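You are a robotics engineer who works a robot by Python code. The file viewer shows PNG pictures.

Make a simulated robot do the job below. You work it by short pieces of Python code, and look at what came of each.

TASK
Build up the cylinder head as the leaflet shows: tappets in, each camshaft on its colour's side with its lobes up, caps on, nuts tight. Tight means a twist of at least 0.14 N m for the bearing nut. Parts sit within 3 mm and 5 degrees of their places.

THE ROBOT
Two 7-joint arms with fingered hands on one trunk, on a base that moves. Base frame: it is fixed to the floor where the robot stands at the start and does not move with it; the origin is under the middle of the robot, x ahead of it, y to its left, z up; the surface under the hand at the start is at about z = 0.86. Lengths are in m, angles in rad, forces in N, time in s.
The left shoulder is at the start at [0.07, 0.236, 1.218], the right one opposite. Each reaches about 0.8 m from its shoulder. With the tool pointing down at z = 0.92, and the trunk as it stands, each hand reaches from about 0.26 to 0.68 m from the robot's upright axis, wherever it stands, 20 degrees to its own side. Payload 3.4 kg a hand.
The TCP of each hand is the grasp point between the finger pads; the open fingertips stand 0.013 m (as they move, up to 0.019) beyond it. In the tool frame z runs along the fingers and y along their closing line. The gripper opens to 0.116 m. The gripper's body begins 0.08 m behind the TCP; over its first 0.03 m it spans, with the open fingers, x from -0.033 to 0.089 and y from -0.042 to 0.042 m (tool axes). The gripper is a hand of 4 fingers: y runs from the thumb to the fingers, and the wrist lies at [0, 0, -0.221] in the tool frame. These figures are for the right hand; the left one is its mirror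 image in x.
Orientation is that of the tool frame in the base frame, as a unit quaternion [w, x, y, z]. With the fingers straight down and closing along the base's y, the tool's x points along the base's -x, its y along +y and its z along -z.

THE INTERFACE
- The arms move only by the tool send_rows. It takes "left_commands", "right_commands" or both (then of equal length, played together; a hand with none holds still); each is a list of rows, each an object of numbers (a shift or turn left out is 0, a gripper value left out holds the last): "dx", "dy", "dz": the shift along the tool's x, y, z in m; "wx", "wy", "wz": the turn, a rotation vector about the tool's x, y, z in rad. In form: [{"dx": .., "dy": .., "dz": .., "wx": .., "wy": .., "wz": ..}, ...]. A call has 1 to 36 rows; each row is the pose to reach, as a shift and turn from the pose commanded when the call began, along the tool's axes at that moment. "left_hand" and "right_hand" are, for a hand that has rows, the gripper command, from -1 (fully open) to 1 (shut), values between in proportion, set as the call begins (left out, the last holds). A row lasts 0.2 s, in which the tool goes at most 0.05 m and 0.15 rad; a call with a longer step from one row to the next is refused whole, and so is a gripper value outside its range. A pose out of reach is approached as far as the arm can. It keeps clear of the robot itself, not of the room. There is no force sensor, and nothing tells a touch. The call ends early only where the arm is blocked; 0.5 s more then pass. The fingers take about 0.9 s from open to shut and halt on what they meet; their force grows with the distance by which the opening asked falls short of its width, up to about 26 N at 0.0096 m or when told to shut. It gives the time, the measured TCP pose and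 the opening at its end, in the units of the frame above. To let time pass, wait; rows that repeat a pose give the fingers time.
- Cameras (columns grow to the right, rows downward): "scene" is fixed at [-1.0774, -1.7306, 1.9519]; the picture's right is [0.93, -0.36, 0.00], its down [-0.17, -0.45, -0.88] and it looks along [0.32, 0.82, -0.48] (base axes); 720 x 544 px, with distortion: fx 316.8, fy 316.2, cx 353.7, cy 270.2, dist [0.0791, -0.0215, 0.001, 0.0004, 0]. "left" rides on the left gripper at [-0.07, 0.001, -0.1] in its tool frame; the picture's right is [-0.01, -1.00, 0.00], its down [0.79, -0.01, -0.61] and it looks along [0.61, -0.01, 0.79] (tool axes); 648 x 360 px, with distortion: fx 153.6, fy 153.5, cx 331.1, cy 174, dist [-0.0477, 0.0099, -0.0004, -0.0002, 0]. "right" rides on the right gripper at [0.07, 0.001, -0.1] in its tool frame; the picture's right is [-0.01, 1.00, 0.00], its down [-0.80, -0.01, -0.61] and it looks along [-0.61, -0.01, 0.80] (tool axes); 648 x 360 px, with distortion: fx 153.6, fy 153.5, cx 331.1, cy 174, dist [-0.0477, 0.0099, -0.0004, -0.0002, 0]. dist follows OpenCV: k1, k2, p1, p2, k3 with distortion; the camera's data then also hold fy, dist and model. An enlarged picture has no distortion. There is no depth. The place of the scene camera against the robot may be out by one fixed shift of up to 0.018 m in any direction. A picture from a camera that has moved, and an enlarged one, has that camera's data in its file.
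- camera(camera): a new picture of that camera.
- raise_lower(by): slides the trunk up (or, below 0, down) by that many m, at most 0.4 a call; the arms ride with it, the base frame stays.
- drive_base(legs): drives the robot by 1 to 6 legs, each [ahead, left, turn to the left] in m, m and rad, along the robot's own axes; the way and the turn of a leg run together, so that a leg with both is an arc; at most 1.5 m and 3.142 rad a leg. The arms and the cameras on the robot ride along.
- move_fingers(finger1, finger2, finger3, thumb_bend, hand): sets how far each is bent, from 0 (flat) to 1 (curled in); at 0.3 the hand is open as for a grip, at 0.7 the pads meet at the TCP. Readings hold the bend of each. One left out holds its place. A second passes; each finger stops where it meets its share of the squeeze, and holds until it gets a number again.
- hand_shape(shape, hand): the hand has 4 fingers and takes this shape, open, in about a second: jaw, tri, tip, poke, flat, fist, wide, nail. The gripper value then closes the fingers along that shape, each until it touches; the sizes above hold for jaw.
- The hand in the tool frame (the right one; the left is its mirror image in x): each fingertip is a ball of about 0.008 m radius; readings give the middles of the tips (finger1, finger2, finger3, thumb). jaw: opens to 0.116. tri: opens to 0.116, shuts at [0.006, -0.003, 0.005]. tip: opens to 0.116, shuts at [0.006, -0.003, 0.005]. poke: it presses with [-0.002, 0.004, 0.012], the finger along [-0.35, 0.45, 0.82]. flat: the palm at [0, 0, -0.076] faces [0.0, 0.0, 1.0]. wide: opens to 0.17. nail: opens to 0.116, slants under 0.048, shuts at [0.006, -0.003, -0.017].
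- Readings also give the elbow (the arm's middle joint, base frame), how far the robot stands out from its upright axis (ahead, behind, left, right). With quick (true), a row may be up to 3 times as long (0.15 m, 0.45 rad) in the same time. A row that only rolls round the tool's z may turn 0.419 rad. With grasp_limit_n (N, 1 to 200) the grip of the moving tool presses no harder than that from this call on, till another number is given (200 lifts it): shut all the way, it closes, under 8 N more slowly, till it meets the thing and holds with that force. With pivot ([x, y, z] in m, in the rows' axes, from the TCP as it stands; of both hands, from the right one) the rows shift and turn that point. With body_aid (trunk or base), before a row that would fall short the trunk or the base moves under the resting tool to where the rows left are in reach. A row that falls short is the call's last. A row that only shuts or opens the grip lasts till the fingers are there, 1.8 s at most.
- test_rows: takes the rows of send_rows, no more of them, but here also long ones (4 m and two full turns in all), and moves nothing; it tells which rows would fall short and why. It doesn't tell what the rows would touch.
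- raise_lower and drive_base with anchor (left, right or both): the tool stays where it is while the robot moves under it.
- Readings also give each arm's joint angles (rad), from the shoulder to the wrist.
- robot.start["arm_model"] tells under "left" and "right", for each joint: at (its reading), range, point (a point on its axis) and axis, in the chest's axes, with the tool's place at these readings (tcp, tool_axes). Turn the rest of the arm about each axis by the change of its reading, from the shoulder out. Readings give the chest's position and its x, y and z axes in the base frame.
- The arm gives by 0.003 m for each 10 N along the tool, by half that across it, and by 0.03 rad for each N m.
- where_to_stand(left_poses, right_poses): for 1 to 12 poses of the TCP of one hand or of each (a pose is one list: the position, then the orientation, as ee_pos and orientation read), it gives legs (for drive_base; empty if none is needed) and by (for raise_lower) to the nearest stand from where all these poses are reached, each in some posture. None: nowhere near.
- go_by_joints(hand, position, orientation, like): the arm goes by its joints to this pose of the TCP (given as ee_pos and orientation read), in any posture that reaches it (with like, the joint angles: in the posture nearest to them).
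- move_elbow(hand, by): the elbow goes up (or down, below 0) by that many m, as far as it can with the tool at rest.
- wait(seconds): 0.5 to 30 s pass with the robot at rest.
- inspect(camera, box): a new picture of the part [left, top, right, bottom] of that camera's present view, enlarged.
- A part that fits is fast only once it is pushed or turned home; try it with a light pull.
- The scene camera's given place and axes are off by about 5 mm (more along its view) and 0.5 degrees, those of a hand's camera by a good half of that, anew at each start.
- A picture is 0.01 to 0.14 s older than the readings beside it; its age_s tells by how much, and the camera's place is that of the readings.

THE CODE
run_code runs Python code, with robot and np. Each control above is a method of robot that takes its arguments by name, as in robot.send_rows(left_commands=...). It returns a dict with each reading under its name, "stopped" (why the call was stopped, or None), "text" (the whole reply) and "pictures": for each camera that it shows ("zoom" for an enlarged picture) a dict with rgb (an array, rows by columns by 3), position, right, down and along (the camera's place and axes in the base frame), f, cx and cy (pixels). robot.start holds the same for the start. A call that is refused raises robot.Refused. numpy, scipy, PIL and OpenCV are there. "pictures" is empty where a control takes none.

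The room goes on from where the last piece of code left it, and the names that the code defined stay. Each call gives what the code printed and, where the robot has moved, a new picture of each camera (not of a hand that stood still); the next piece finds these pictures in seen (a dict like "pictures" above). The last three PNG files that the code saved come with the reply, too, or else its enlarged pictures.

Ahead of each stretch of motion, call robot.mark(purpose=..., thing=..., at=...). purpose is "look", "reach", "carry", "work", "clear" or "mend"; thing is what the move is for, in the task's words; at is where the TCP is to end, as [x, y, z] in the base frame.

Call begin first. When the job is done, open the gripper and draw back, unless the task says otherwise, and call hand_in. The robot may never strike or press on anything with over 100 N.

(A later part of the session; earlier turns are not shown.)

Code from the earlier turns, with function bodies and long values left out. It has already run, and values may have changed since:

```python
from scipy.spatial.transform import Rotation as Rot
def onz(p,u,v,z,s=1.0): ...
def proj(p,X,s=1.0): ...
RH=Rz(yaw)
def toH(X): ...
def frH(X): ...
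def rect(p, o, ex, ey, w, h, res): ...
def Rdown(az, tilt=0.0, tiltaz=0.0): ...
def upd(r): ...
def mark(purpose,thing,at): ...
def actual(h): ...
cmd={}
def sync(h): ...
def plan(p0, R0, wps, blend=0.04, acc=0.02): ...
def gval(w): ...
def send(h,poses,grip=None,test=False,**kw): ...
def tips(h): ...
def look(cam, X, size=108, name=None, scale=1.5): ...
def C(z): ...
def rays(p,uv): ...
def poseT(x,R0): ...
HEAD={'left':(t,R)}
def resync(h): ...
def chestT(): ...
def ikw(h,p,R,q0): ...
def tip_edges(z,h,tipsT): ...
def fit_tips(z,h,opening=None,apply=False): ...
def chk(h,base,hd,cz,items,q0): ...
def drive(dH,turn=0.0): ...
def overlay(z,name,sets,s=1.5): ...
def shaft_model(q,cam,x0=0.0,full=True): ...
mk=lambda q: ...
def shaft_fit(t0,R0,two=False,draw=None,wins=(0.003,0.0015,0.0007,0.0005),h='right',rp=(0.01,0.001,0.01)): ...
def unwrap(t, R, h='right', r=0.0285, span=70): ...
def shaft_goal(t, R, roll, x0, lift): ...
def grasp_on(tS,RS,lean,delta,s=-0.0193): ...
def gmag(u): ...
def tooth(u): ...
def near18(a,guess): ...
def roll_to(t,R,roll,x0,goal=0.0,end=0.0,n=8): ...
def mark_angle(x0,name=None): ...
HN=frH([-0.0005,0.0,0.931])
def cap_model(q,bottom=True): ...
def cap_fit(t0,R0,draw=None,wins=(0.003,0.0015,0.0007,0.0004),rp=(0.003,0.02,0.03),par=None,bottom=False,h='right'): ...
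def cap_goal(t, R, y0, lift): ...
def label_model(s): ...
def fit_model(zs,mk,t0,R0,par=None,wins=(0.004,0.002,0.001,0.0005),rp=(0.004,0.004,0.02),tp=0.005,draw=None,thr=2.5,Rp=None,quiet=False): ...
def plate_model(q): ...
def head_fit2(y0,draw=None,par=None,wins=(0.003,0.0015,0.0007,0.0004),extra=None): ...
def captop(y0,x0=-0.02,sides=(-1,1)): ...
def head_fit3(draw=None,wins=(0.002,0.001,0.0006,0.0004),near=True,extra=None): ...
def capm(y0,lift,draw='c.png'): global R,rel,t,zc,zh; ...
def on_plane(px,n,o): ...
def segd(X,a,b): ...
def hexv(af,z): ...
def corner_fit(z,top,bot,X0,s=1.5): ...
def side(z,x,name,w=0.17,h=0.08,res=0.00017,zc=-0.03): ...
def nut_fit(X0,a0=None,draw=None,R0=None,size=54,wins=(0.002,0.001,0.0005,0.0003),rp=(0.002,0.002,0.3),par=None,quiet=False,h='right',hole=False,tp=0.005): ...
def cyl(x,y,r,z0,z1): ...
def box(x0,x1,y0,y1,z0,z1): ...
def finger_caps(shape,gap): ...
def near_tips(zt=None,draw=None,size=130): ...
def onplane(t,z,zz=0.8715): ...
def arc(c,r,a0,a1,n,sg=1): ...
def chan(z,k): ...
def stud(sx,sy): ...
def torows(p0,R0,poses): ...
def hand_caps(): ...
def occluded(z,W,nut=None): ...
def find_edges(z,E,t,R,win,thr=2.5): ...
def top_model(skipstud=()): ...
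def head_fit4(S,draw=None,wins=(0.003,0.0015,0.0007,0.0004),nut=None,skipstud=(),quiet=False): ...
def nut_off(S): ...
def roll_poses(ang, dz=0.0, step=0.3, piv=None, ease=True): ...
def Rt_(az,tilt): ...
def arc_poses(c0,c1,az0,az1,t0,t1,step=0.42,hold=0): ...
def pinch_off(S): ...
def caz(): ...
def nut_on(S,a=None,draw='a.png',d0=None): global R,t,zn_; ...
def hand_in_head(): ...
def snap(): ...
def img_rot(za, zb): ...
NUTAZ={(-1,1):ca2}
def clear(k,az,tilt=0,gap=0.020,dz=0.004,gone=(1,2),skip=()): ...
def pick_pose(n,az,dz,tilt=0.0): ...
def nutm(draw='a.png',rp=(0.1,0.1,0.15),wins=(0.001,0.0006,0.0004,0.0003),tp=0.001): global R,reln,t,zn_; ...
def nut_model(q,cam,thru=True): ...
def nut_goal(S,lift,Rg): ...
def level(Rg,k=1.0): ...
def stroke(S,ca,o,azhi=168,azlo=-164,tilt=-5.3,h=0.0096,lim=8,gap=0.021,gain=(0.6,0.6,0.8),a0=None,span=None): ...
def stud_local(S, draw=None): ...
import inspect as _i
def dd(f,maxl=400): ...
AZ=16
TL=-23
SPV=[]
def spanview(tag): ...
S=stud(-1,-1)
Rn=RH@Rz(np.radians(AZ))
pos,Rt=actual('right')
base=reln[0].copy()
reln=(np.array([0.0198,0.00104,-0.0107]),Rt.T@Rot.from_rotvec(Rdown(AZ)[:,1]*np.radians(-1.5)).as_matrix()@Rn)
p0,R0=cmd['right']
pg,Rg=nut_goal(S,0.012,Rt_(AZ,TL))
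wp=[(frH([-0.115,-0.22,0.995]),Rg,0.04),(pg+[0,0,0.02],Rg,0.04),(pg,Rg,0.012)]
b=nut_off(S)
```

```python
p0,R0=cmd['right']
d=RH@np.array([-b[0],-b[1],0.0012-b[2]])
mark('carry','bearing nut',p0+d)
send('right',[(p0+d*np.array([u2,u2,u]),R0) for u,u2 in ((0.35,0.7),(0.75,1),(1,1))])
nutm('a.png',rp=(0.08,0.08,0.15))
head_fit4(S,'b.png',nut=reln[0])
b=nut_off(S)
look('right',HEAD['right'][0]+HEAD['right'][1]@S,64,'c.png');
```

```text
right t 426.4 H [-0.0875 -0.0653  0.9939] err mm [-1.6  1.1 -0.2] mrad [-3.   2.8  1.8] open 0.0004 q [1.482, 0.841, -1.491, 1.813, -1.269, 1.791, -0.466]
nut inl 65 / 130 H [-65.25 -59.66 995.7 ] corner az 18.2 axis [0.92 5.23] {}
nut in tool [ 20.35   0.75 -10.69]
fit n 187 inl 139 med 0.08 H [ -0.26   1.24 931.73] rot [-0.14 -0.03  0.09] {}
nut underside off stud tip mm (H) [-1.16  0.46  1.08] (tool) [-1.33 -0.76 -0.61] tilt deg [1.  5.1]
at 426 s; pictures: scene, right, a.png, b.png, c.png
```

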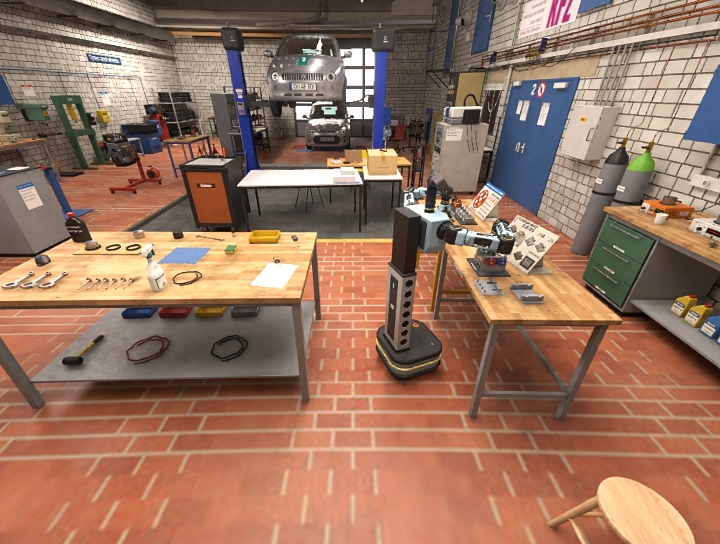

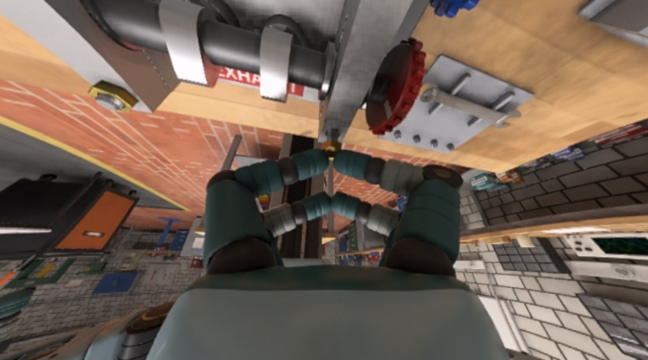

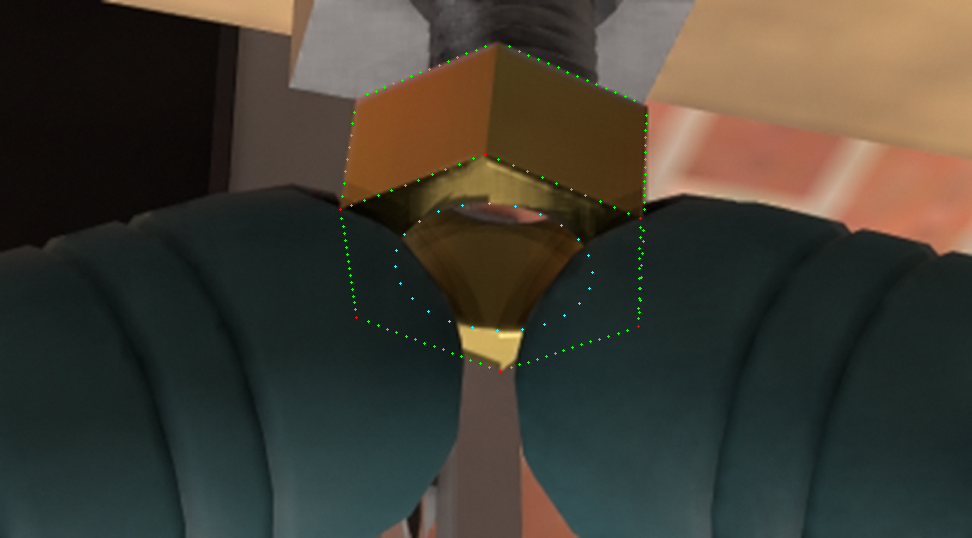

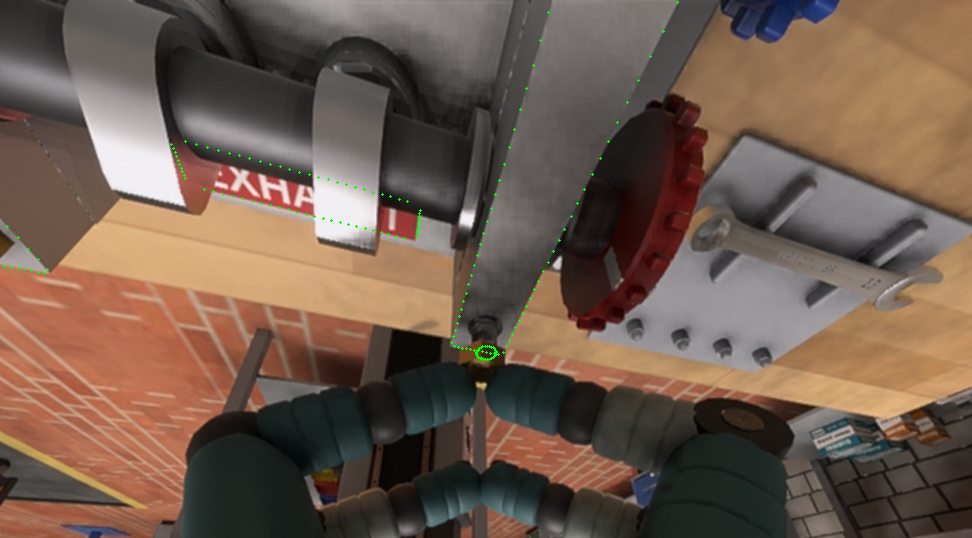

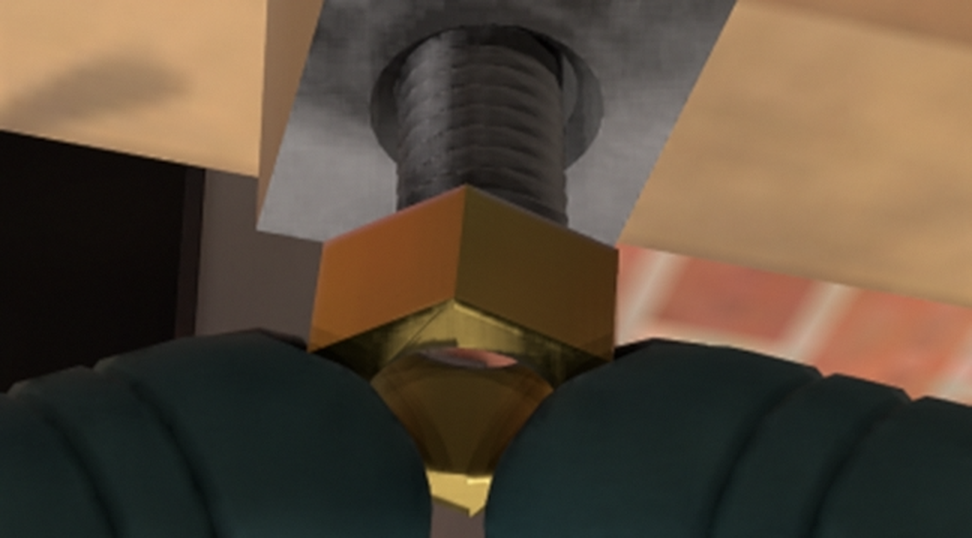

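```python
p0,R0=cmd['right']
dxy=RH@np.array([0.0013,-0.0006,0])
zs=[0,0.0004,0.0015,0.003,0.005,0.007,0.0085,0.009]
mark('work','bearing nut',p0+dxy-[0,0,0.009])
send('right',[(p0+dxy-[0,0,z],R0) for z in zs])
nutm('a.png',rp=(0.08,0.08,0.15))
head_fit4(S,'b.png',nut=reln[0])
b=nut_off(S)
tips('right')
look('right',HEAD['right'][0]+HEAD['right'][1]@S,64,'c.png');
```

```text
right t 428.6 H [-0.0859 -0.066   0.9863] err mm [-1.4  1.   1.2] mrad [-1.3 -1.2 -0.9] open 0.0008 q [1.47, 0.843, -1.497, 1.812, -1.286, 1.777, -0.476]
nut inl 53 / 130 H [-64.58 -60.7  988.48] corner az 18.9 axis [-1.94  1.97] {}
nut in tool [ 19.39   0.77 -10.52]
fit n 184 inl 154 med 0.062 H [  0.37   1.08 931.38] rot [-0.13  0.03 -0.05] {}
nut underside off stud tip mm (H) [-0.7  -0.17 -5.87] (tool) [ 1.62 -0.03  5.69] tilt deg [-2.   1.8]
[[ 19.1   8.4 -18.7]
 [-19.5   5.9 -17.7]
 [-18.8  -6.8 -17.6]
 [ 19.4  -9.2 -16.9]] [0.74, 0.76, 0.76, 0.51] 0.0008
at 429 s; pictures: scene, right, a.png, b.png, c.png
```

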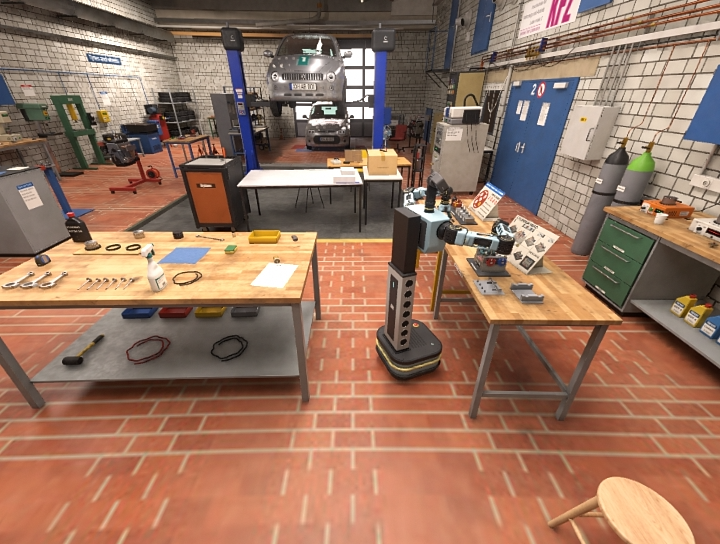

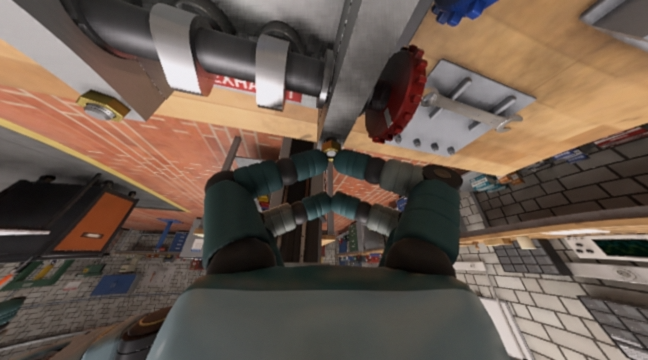

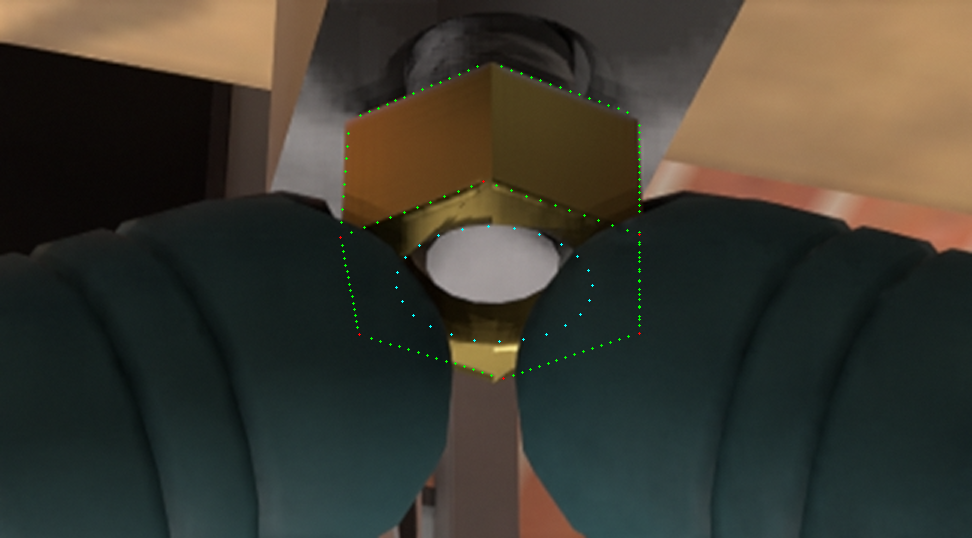

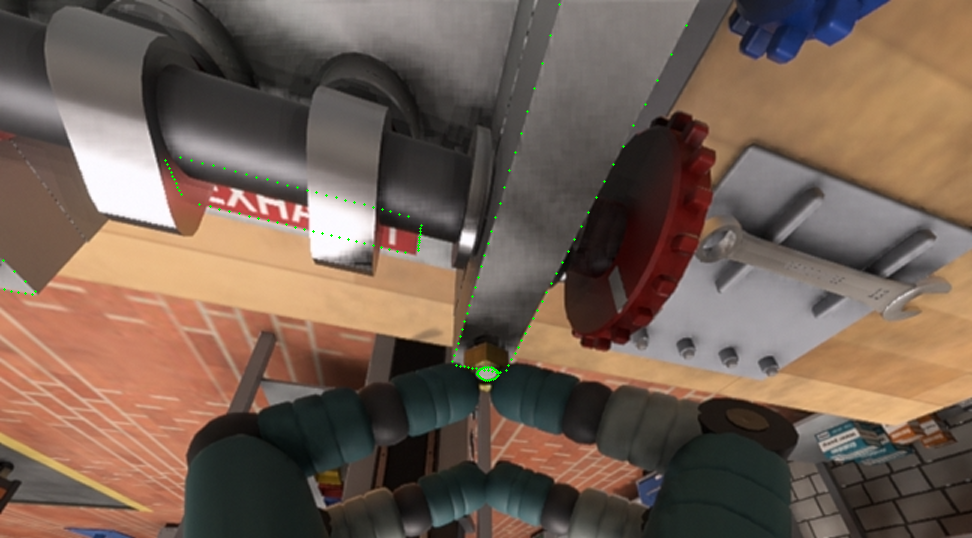

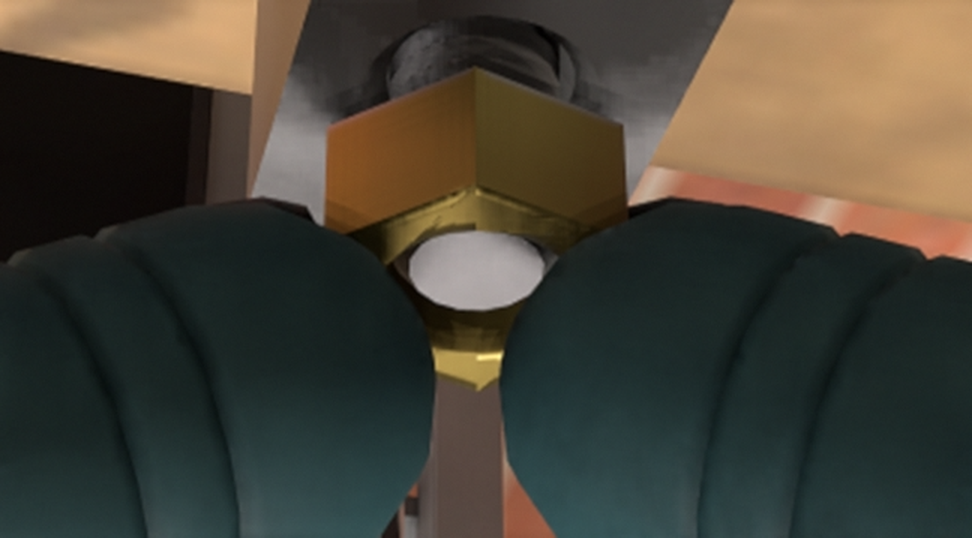

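```python
ca,dep=nut_on(S); o=pinch_off(S)
print(ca,dep,caz())
res=stroke(S,ca,o,azhi=152,azlo=-168,tilt=-12,h=0.0098,lim=8,gain=(1,1,1),a0=16)
print(res)
```

```text
nut on stud: inl 89 corner az 15.1 depth 5.05 dxy [-0.12  0.39] | nut in tool [ 19.87   0.65 -11.62] hand az 16.01 lag -0.9
pinch off stud axis / above cap mm [ 1.09  0.68 17.46]
15.072820070167172 0.005053811906549339 15.999999999999996
right t 431.2 H [-0.0479 -0.0784  0.9719] err mm [-0.7 -0.7 -1.1] mrad [-4.4  3.7 -1.8] open 0.0215 q [1.585, 0.908, -1.649, 2.11, -1.744, 1.66, -2.356]
right t 435.5 H [-0.0422 -0.0561  0.9715] err mm [-1.6  1.8 -1.6] mrad [ 1.2  3.4 -2.6] open 0.0074 q [1.501, 0.997, -1.564, 2.185, -1.834, 1.504, 2.934]
[[ 18.9  11.9 -17.9]
 [-18.8   5.6 -19.4]
 [-17.9  -5.9 -19. ]
 [ 19.1 -13.4 -17.7]] [0.73, 0.77, 0.77, 0.48] 0.0074
fit n 350 inl 224 med 0.128 H [ -1.32   0.37 931.78] rot [ 0.12 -0.25 -0.18] {}
nut on stud: inl 85 corner az 17.0 depth 6.09 dxy [0.22 0.12] | nut in tool [ 20.01  -0.4  -21.16] hand az -167.98 lag 5.0
pinch off stud axis / above cap mm [1.94 1.62 7.23]
(np.float64(17.0295506693699), np.float64(0.006089240139156374), array([0.0019, 0.0016, 0.0072]))
at 435 s; pictures: scene, right, a.png
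```

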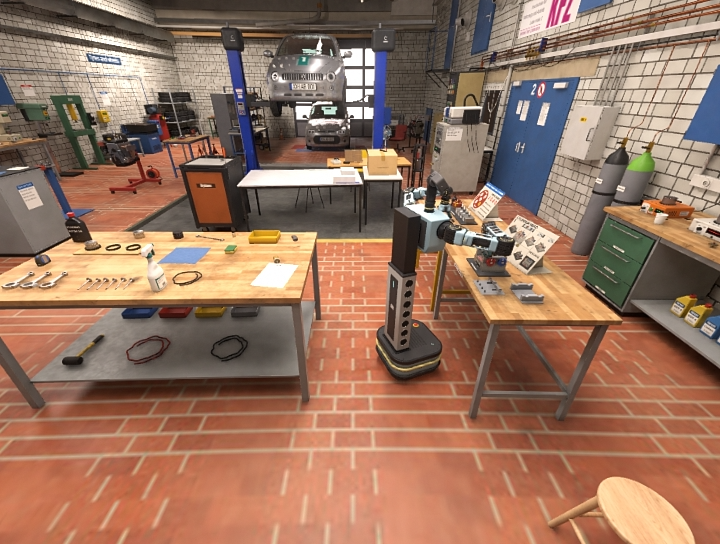

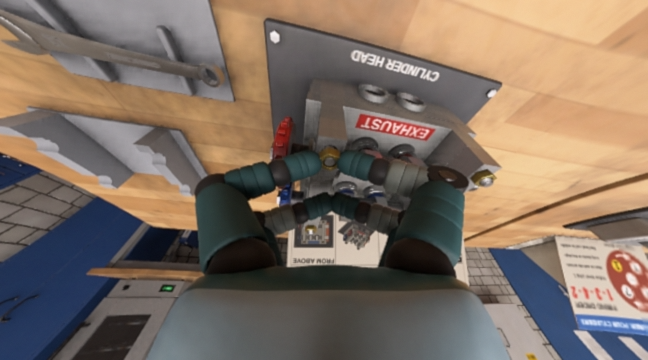

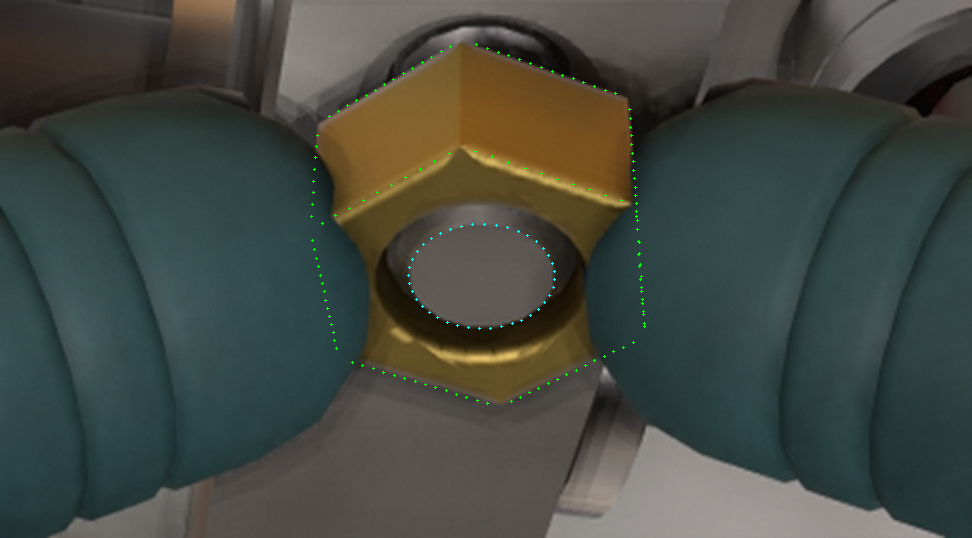

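```python
for k in range(3):
    ca,dep,o=res
    res=stroke(S,ca,o,azhi=152,azlo=-166,tilt=-12,h=0.0098,lim=8,a0=-167)
    if res[1]-dep<0.0006 or np.abs(res[2][:2]).max()>0.003: print('check'); break
print(res)
```

```text
right t 439.7 H [-0.0487 -0.0778  0.9735] err mm [-0.8  0.4 -1.6] mrad [-5.   0.3  7.5] open 0.0213 q [1.583, 0.915, -1.634, 2.126, -1.747, 1.67, -2.391]
right t 444.4 H [-0.0438 -0.0582  0.9759] err mm [-1.8 -0.1  0.8] mrad [-5.7  0.   0.3] open 0.004 q [1.525, 1.004, -1.581, 2.189, -1.822, 1.497, 2.894]
[[ 18.6  13.2 -17.9]
 [-18.9   7.4 -18.4]
 [-18.7  -5.5 -18.6]
 [ 18.9  -8.1 -19.2]] [0.73, 0.76, 0.76, 0.51] 0.004
fit n 237 inl 154 med 0.131 H [ -2.52   0.7  931.  ] rot [ 0.13 -0.15 -0.16] {}
nut on stud: inl 91 corner az 30.7 depth 7.2 dxy [0.35 0.16] | nut in tool [ 20.12   2.64 -14.85] hand az -165.74 lag 16.4
pinch off stud axis / above cap mm [ 1.62 -1.49 12.34]
right t 449.2 H [-0.046  -0.0719  0.9712] err mm [-0.4  1.3 -1.9] mrad [-7.2  1.1  3.2] open 0.0219 q [1.578, 0.93, -1.641, 2.147, -1.784, 1.625, -2.616]
right t 454.3 H [-0.0448 -0.0575  0.9729] err mm [-1.8 -0.3 -0.2] mrad [-7.8  4.  -2.6] open 0.0055 q [1.532, 1.004, -1.581, 2.196, -1.815, 1.503, 2.901]
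[[ 19.5  13.1 -18.8]
 [-19.    6.4 -19. ]
 [-19.6  -5.1 -18.7]
 [ 19.  -10.7 -19. ]] [0.72, 0.77, 0.77, 0.48] 0.0055
fit n 252 inl 166 med 0.115 H [ -2.54   0.77 931.83] rot [ 0.24 -0.11 -0.04] {}
nut on stud: inl 86 corner az 18.2 depth 8.36 dxy [0.43 0.19] | nut in tool [ 18.66   1.42 -17.17] hand az -165.99 lag 4.2
pinch off stud axis / above cap mm [ 0.49 -0.54  8.61]
right t 458.5 H [-0.0483 -0.077   0.9739] err mm [ 0.5 -0.4 -0.1] mrad [-4.1  2.6  4.9] open 0.0204 q [1.574, 0.915, -1.628, 2.128, -1.752, 1.667, -2.409]
right t 463.0 H [-0.044  -0.0587  0.9731] err mm [-0.8 -1.9 -0.9] mrad [-1.3  9.5 -6.1] open 0.0035 q [1.496, 1.005, -1.56, 2.189, -1.829, 1.501, 2.894]
[[ 18.6  12.5 -18.1]
 [-19.6   7.4 -19.4]
 [-19.4  -5.3 -19.1]
 [ 19.1  -7.5 -19. ]] [0.72, 0.76, 0.76, 0.51] 0.0035
fit n 276 inl 194 med 0.124 H [ -2.29  -0.01 931.27] rot [ 0.08 -0.13 -0.31] {}
nut on stud: inl 79 corner az 23.2 depth 8.65 dxy [ 0.2  -0.11] | nut in tool [ 19.76   2.32 -16.32] hand az -166.04 lag 9.2
pinch off stud axis / above cap mm [ 1.35 -1.49  9.36]
check
(np.float64(23.188170827420095), np.float64(0.008651458597061288), array([ 0.0014, -0.0015,  0.0094]))
at 463 s; pictures: scene, right, a.png
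```

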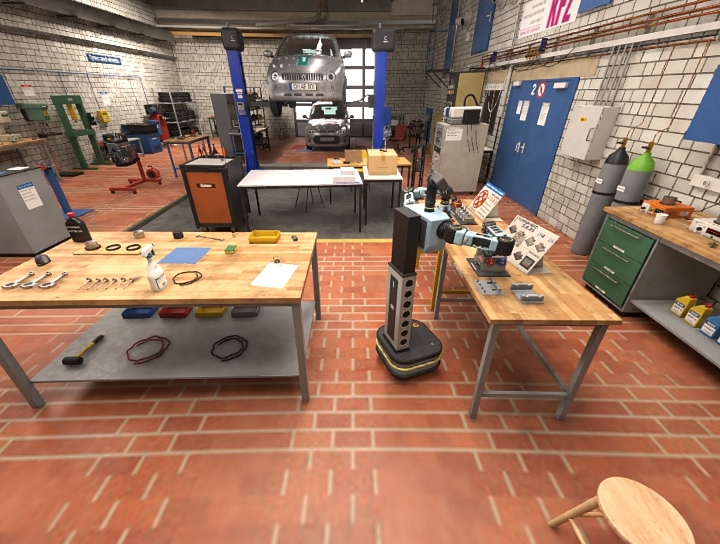

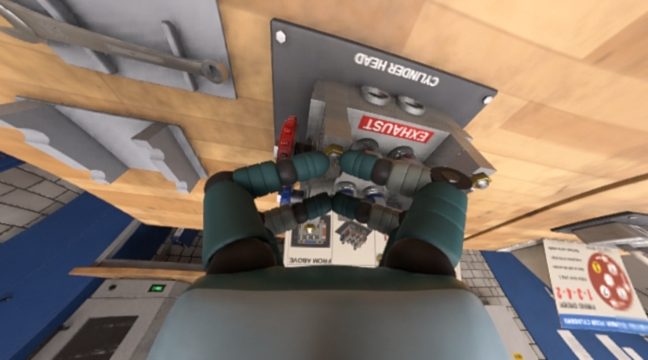

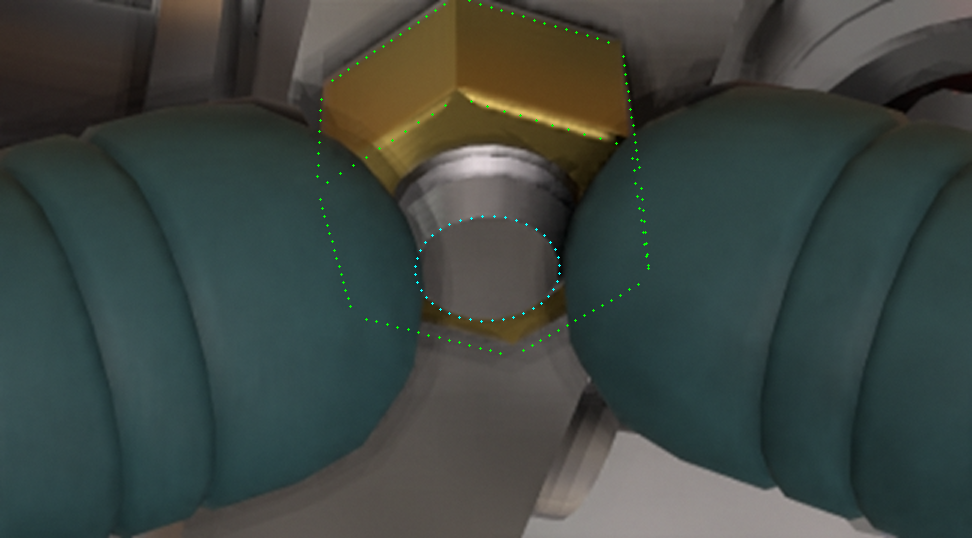

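```python
r2=nut_on(S,a=23,d0=0.0094)
```

```text
nut on stud: inl 79 corner az 23.2 depth 8.64 dxy [ 0.2  -0.11] | nut in tool [ 19.76   2.32 -16.32] hand az -166.04 lag 9.2
at 463 s; pictures: a.png
```

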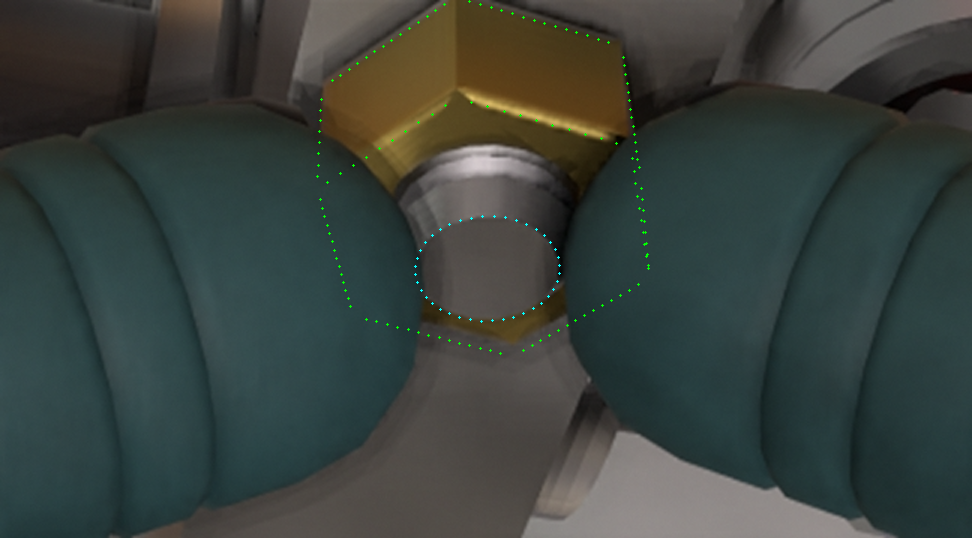

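```python
ca,dep,o=res
res=stroke(S,ca,o,azhi=152,tilt=-12,h=0.0094,lim=8,a0=-167,span=270)
print(res)
```

```text
right t 467.4 H [-0.0494 -0.0745  0.9732] err mm [-1.1 -0.2 -0.9] mrad [-3.7  2.5  2.1] open 0.0207 q [1.585, 0.918, -1.646, 2.136, -1.763, 1.644, -2.484]
right t 471.6 H [-0.0503 -0.045   0.9744] err mm [ 1.5 -1.5  0.4] mrad [-7.7  5.6  2.9] open 0.0033 q [1.532, 1.045, -1.58, 2.183, -1.723, 1.379, 2.157]
[[ 19.3  10.9 -19.4]
 [-18.7   6.  -19.8]
 [-18.9  -6.6 -19.6]
 [ 19.1  -8.9 -18.3]] [0.73, 0.77, 0.76, 0.51] 0.0033
fit n 182 inl 136 med 0.09 H [ -0.52   0.15 931.28] rot [ 0.07 -0.06 -0.36] {}
nut on stud: inl 61 corner az 1.4 depth 9.83 dxy [ 0.37 -0.1 ] | nut in tool [ 19.55   1.56 -13.84] hand az -126.28 lag 7.7
pinch off stud axis / above cap mm [ 1.12 -0.53 10.56]
(np.float64(1.424329332749779), np.float64(0.009832261687339874), array([ 0.0011, -0.0005,  0.0106]))
at 472 s; pictures: scene, right, a.png
```

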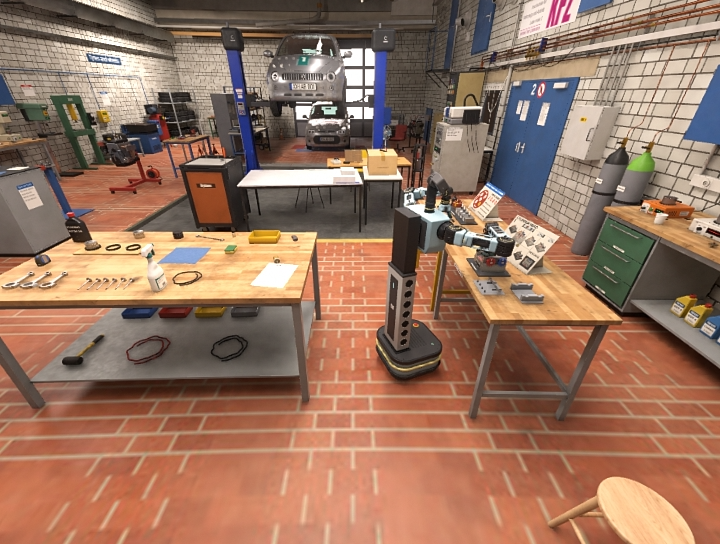

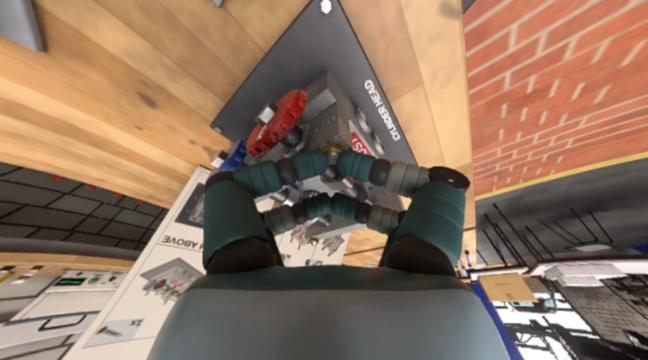

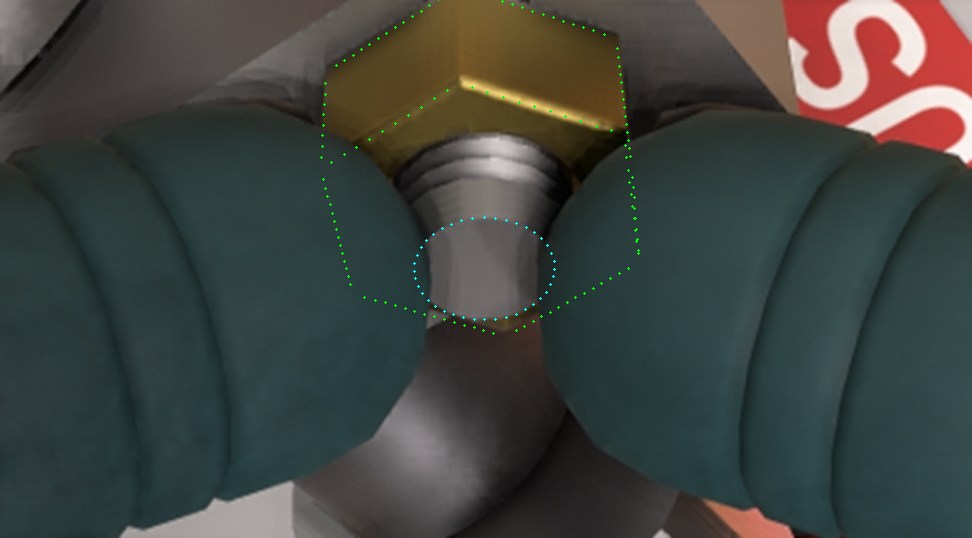

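```python
ca,dep,o=res
res=stroke(S,ca,o,azhi=152,tilt=-12,h=0.0092,lim=8,a0=-127,span=150)
print(res)
```

```text
right t 475.3 H [-0.0567 -0.0788  0.9722] err mm [-1.4  0.6 -0.8] mrad [-3.7  3.6  3.2] open 0.0201 q [1.566, 0.892, -1.623, 2.1, -1.709, 1.707, -2.119]
right t 478.5 H [-0.0862 -0.0464  0.9723] err mm [-1.1  2.7 -0.6] mrad [-2.9  0.1  4.9] open 0.0035 q [1.524, 0.984, -1.562, 2.04, -1.41, 1.485, 0.337]
[[ 18.9  12.8 -20.6]
 [-19.3   5.2 -19.4]
 [-19.3  -7.6 -19.4]
 [ 19.   -7.9 -18.9]] [0.72, 0.76, 0.76, 0.52] 0.0035
fit n 195 inl 154 med 0.087 H [ -0.6    0.74 929.16] rot [-0.09  0.06 -0.38] {}
nut on stud: inl 87 corner az 49.1 depth 10.28 dxy [-0.07 -0.09] | nut in tool [ 23.     2.66 -14.56] hand az -27.93 lag 17.1
pinch off stud axis / above cap mm [-2.31  3.32 10.13]
(np.float64(49.14013337614054), np.float64(0.010283518379197134), array([-0.0023,  0.0033,  0.0101]))
at 479 s; pictures: scene, right, a.png
```

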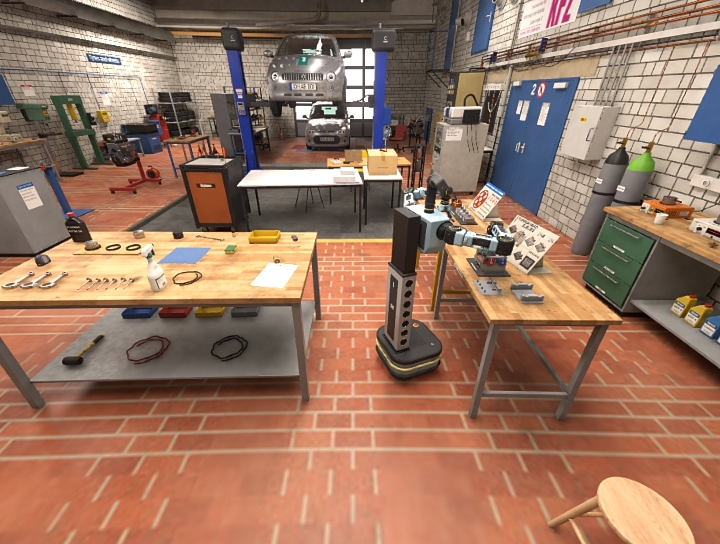

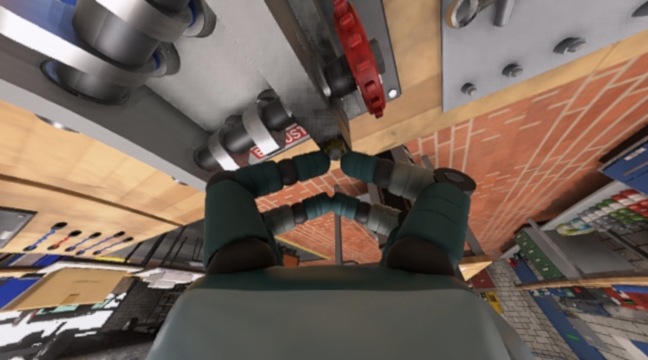

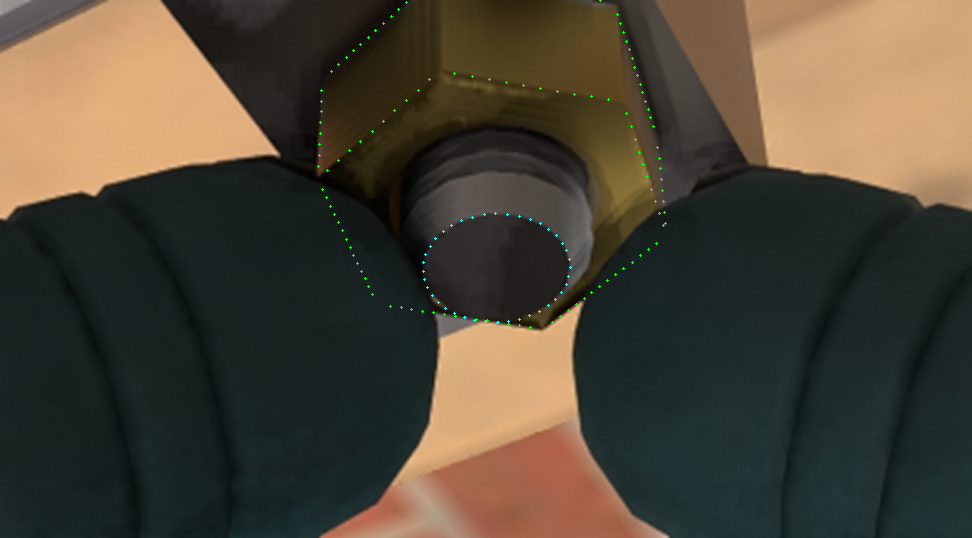

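```python
NUTAZ[(-1,-1)]=49.1
resync('right')
p0,R0=cmd['right']
pg=frH([-0.062,-0.253,0.935]); Rg=Rt_(90,0)
wps=[(p0+[0,0,0.03],R0,0.02),(frH([-0.07,-0.17,1.015]),Rt_(45,-5),0.045,0.14),(pg+[0,0,0.03],Rg),(pg,Rg,0.02)]
P=[(p0,R0),(p0,R0)]+plan(p0,R0,wps,0.03)
r=send('right',P+[(frH([-0.062,-0.253,0.89]),Rg),(frH([-0.062,-0.253,0.881]),Rg)],test=True)
assert 'every row' in r['text']
mark('clear','bearing nut',p0+[0,0,0.03])
mark('reach','spanner',pg)
send('right',P,grip=gval(0.02),grasp_limit_n=5)
upd(robot.hand_shape(shape='jaw',hand='right'))
spanview('s1')
```

```text
24 every row is in reach
right fingertips at the last pose, as now bent (base frame): [[0.375, -0.444, 0.899], [0.354, -0.477, 0.898], [0.342, -0.472, 0.898], [0.355, -0.437, 0.898]]
right t 485.0 H [-0.0646 -0.2536  0.9313] err mm [-2.6 -0.6 -3.7] mrad [-1.2  4.6 -7.6] open 0.0201 q [1.349, 1.658, -1.536, 2.258, -1.674, 1.417, -2.155]
at 486 s; pictures: scene, right, s1_open.png, s1_mid.png, s1_ring.png
```

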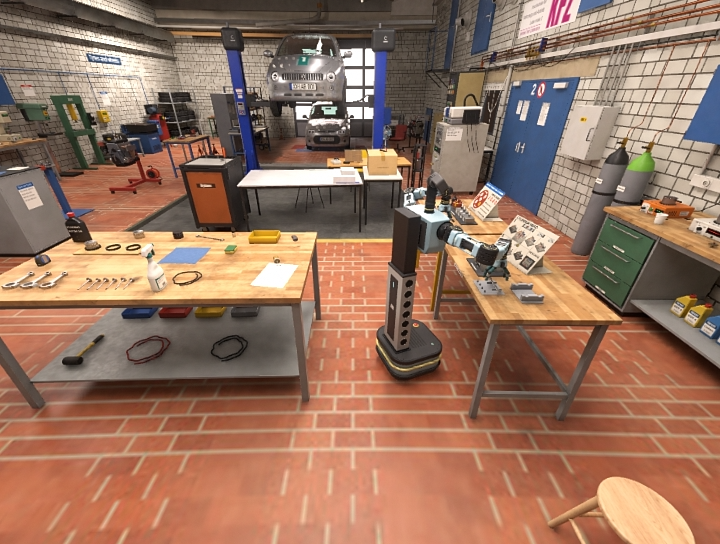

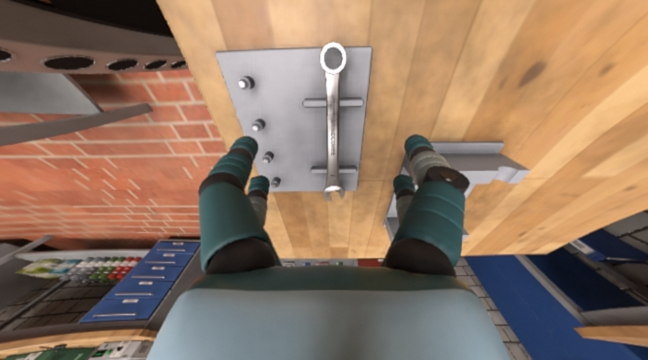

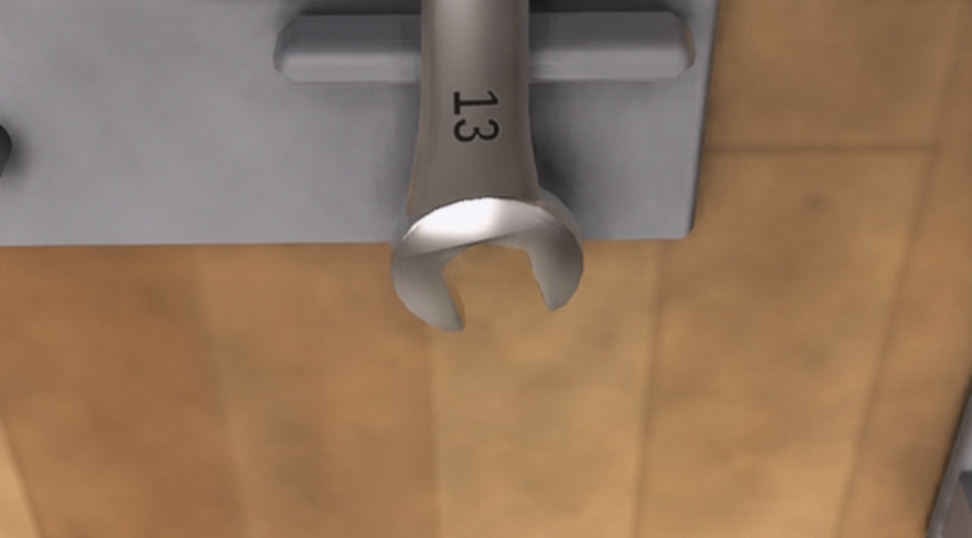

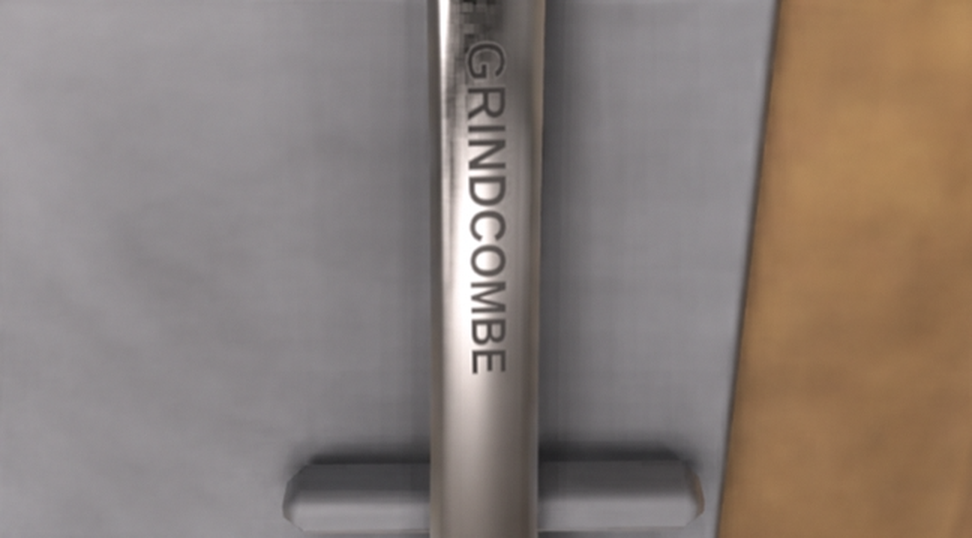

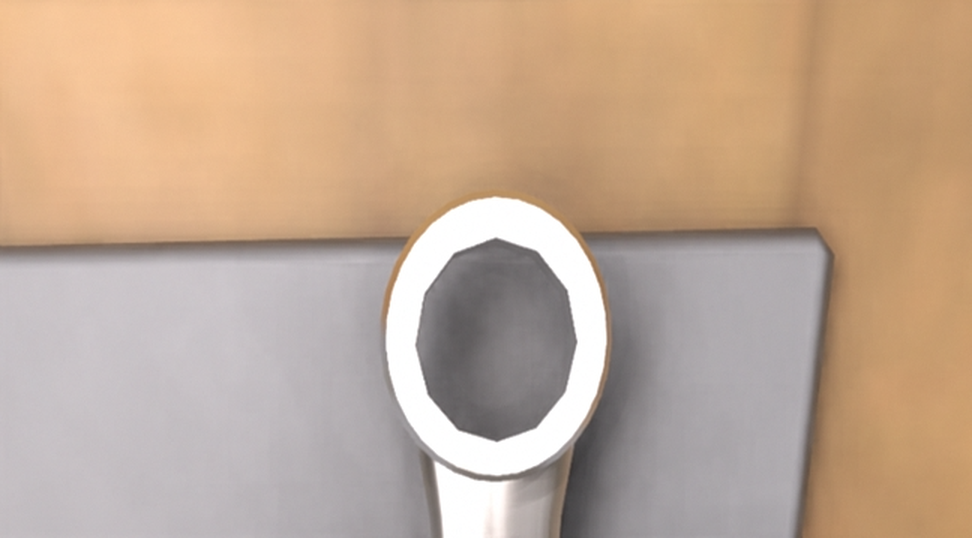

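```python
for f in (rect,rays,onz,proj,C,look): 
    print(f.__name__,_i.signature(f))
dd(rect); dd(onz); dd(rays); dd(C); dd(look)
z=SPV[1]['ring']; print(z['rgb'].shape, z['f'],z['cx'],z['cy'])
```

```text
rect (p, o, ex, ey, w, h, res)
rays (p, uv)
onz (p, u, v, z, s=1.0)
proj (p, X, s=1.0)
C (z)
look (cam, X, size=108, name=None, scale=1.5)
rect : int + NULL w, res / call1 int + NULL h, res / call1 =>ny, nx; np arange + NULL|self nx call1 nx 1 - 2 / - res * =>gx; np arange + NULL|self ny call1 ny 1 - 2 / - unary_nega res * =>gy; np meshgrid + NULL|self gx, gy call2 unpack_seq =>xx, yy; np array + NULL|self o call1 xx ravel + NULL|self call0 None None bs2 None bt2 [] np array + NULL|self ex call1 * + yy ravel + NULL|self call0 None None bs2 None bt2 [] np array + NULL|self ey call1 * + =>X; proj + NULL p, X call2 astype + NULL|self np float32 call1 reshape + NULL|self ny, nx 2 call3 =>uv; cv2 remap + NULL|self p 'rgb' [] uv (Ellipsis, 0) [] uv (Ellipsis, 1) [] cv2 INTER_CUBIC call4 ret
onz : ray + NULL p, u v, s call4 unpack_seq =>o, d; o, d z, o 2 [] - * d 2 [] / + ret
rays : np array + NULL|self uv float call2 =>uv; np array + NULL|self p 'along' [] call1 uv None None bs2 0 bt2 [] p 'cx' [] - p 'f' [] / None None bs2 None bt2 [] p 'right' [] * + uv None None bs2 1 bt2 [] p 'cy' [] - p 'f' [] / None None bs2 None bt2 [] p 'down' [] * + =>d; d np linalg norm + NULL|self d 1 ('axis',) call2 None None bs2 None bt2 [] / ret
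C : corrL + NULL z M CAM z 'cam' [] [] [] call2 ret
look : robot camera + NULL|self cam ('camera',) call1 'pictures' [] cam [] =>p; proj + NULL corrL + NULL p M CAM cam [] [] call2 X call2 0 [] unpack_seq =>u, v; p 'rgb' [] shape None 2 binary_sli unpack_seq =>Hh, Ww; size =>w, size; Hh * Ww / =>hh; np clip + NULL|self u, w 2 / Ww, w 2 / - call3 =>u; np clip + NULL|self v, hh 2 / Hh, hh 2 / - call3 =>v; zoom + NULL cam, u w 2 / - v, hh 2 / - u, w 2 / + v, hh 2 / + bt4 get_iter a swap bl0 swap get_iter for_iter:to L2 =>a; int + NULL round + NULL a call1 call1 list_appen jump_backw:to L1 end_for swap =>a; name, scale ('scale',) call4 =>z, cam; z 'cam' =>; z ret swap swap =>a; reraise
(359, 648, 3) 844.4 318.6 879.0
at 486 s; pictures: none, as the robot has not moved
```

```python
from PIL import Image, ImageDraw
zr=look('right',frH([-0.062,-0.177,0.886]),54,'r.png')
zo=look('right',frH([-0.062,-0.334,0.878]),54,'o.png')
SPV[1]['ring2']=zr; SPV[1]['open2']=zo
print(toH(C(zr)['position']))
def grid(img,res,step=0.005):
    im=Image.fromarray(img); d=ImageDraw.Draw(im); H_,W_=img.shape[:2]
    k=int(step/res)
    for i in range(-20,21):
        x=(W_-1)/2+i*step/res; y=(H_-1)/2+i*step/res
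        d.line([(x,0),(x,8)],fill=(255,0,0)); d.line([(0,y),(8,y)],fill=(255,0,0))
    return im
a=rect(C(zr),frH([-0.062,-0.177,0.888]),RH[:,0],RH[:,1],0.04,0.04,0.00008)
b_=rect(C(zo),frH([-0.062,-0.334,0.880]),RH[:,0],RH[:,1],0.04,0.04,0.00008)
Image.fromarray(np.hstack([np.array(grid(a,0.00008)),np.array(grid(b_,0.00008))])).save('c.png')
```

```text
[-0.0628 -0.1824  1.0315]
at 486 s; pictures: r.png, o.png, c.png
```

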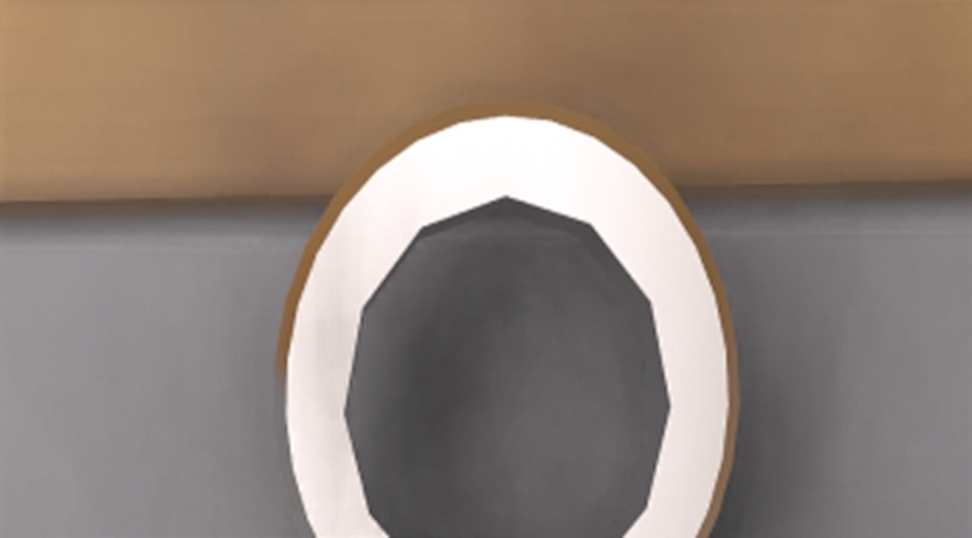

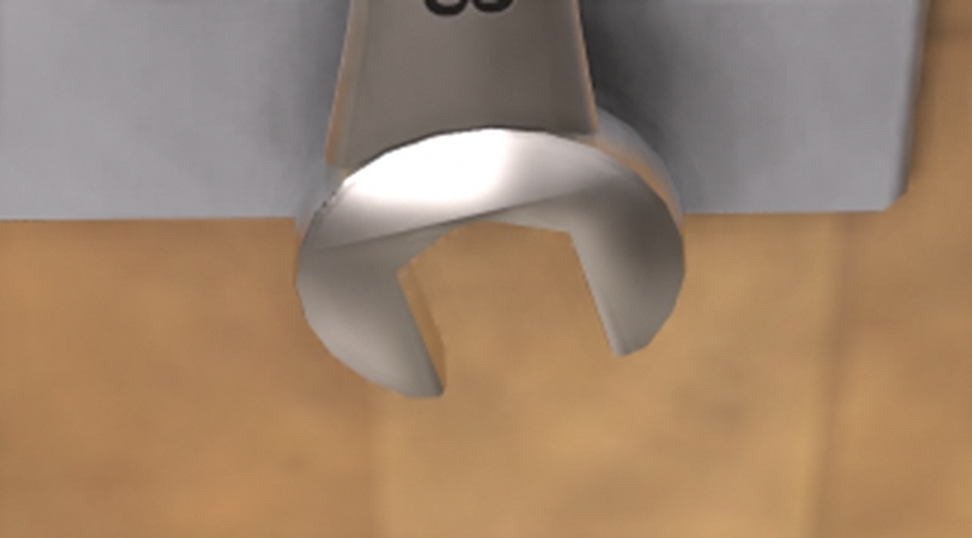

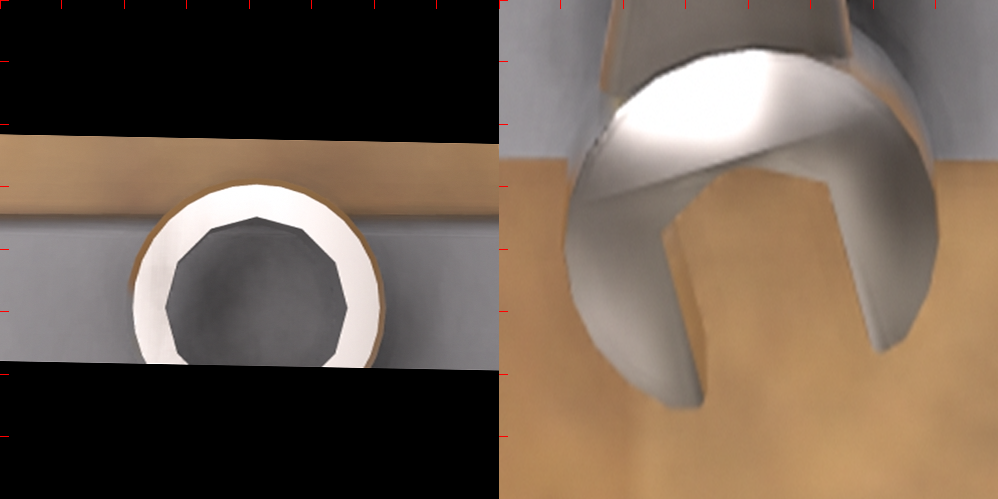

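```python
sync('right')
p0,R0=cmd['right']
pg=frH([-0.0615,-0.263,0.912]); Rg=Rt_(-90,0)
a0=caz()
n_r=9
w=np.ones(n_r); w[0]=w[-1]=0.5; f=np.cumsum(w)/w.sum()
P=[(p0+(pg-p0)*np.array([u,u,u**2]),Rt_(a0+(-90-a0)*u,0)) for u in f]+[(pg,Rg)]
r=send('right',P,test=True)
assert 'every row' in r['text']
mark('reach','spanner',pg)
send('right',P,grip=gval(0.036),quick=True,grasp_limit_n=200)
tips('right')
spanview('s2')
```

```text
10 every row is in reach
right fingertips at the last pose, as now bent (base frame): [[0.289, -0.461, 0.909], [0.302, -0.426, 0.909], [0.423, -0.473, 0.909], [0.408, -0.508, 0.909]]
right t 488.3 H [-0.0613 -0.2639  0.9135] err mm [ 0.2 -0.9  1.5] mrad [-4.1  2.4  0.2] open 0.036 q [1.194, 1.669, -1.44, 2.236, -1.698, 1.36, 0.955]
[[ 18.9  26.    4.9]
 [-19.1  26.8   3.7]
 [-18.4 -25.4   3.9]
 [ 19.5 -26.5   5.2]] [0.58, 0.58, 0.58, 0.57] 0.036
at 488 s; pictures: scene, right, s2_open.png, s2_mid.png, s2_ring.png
```

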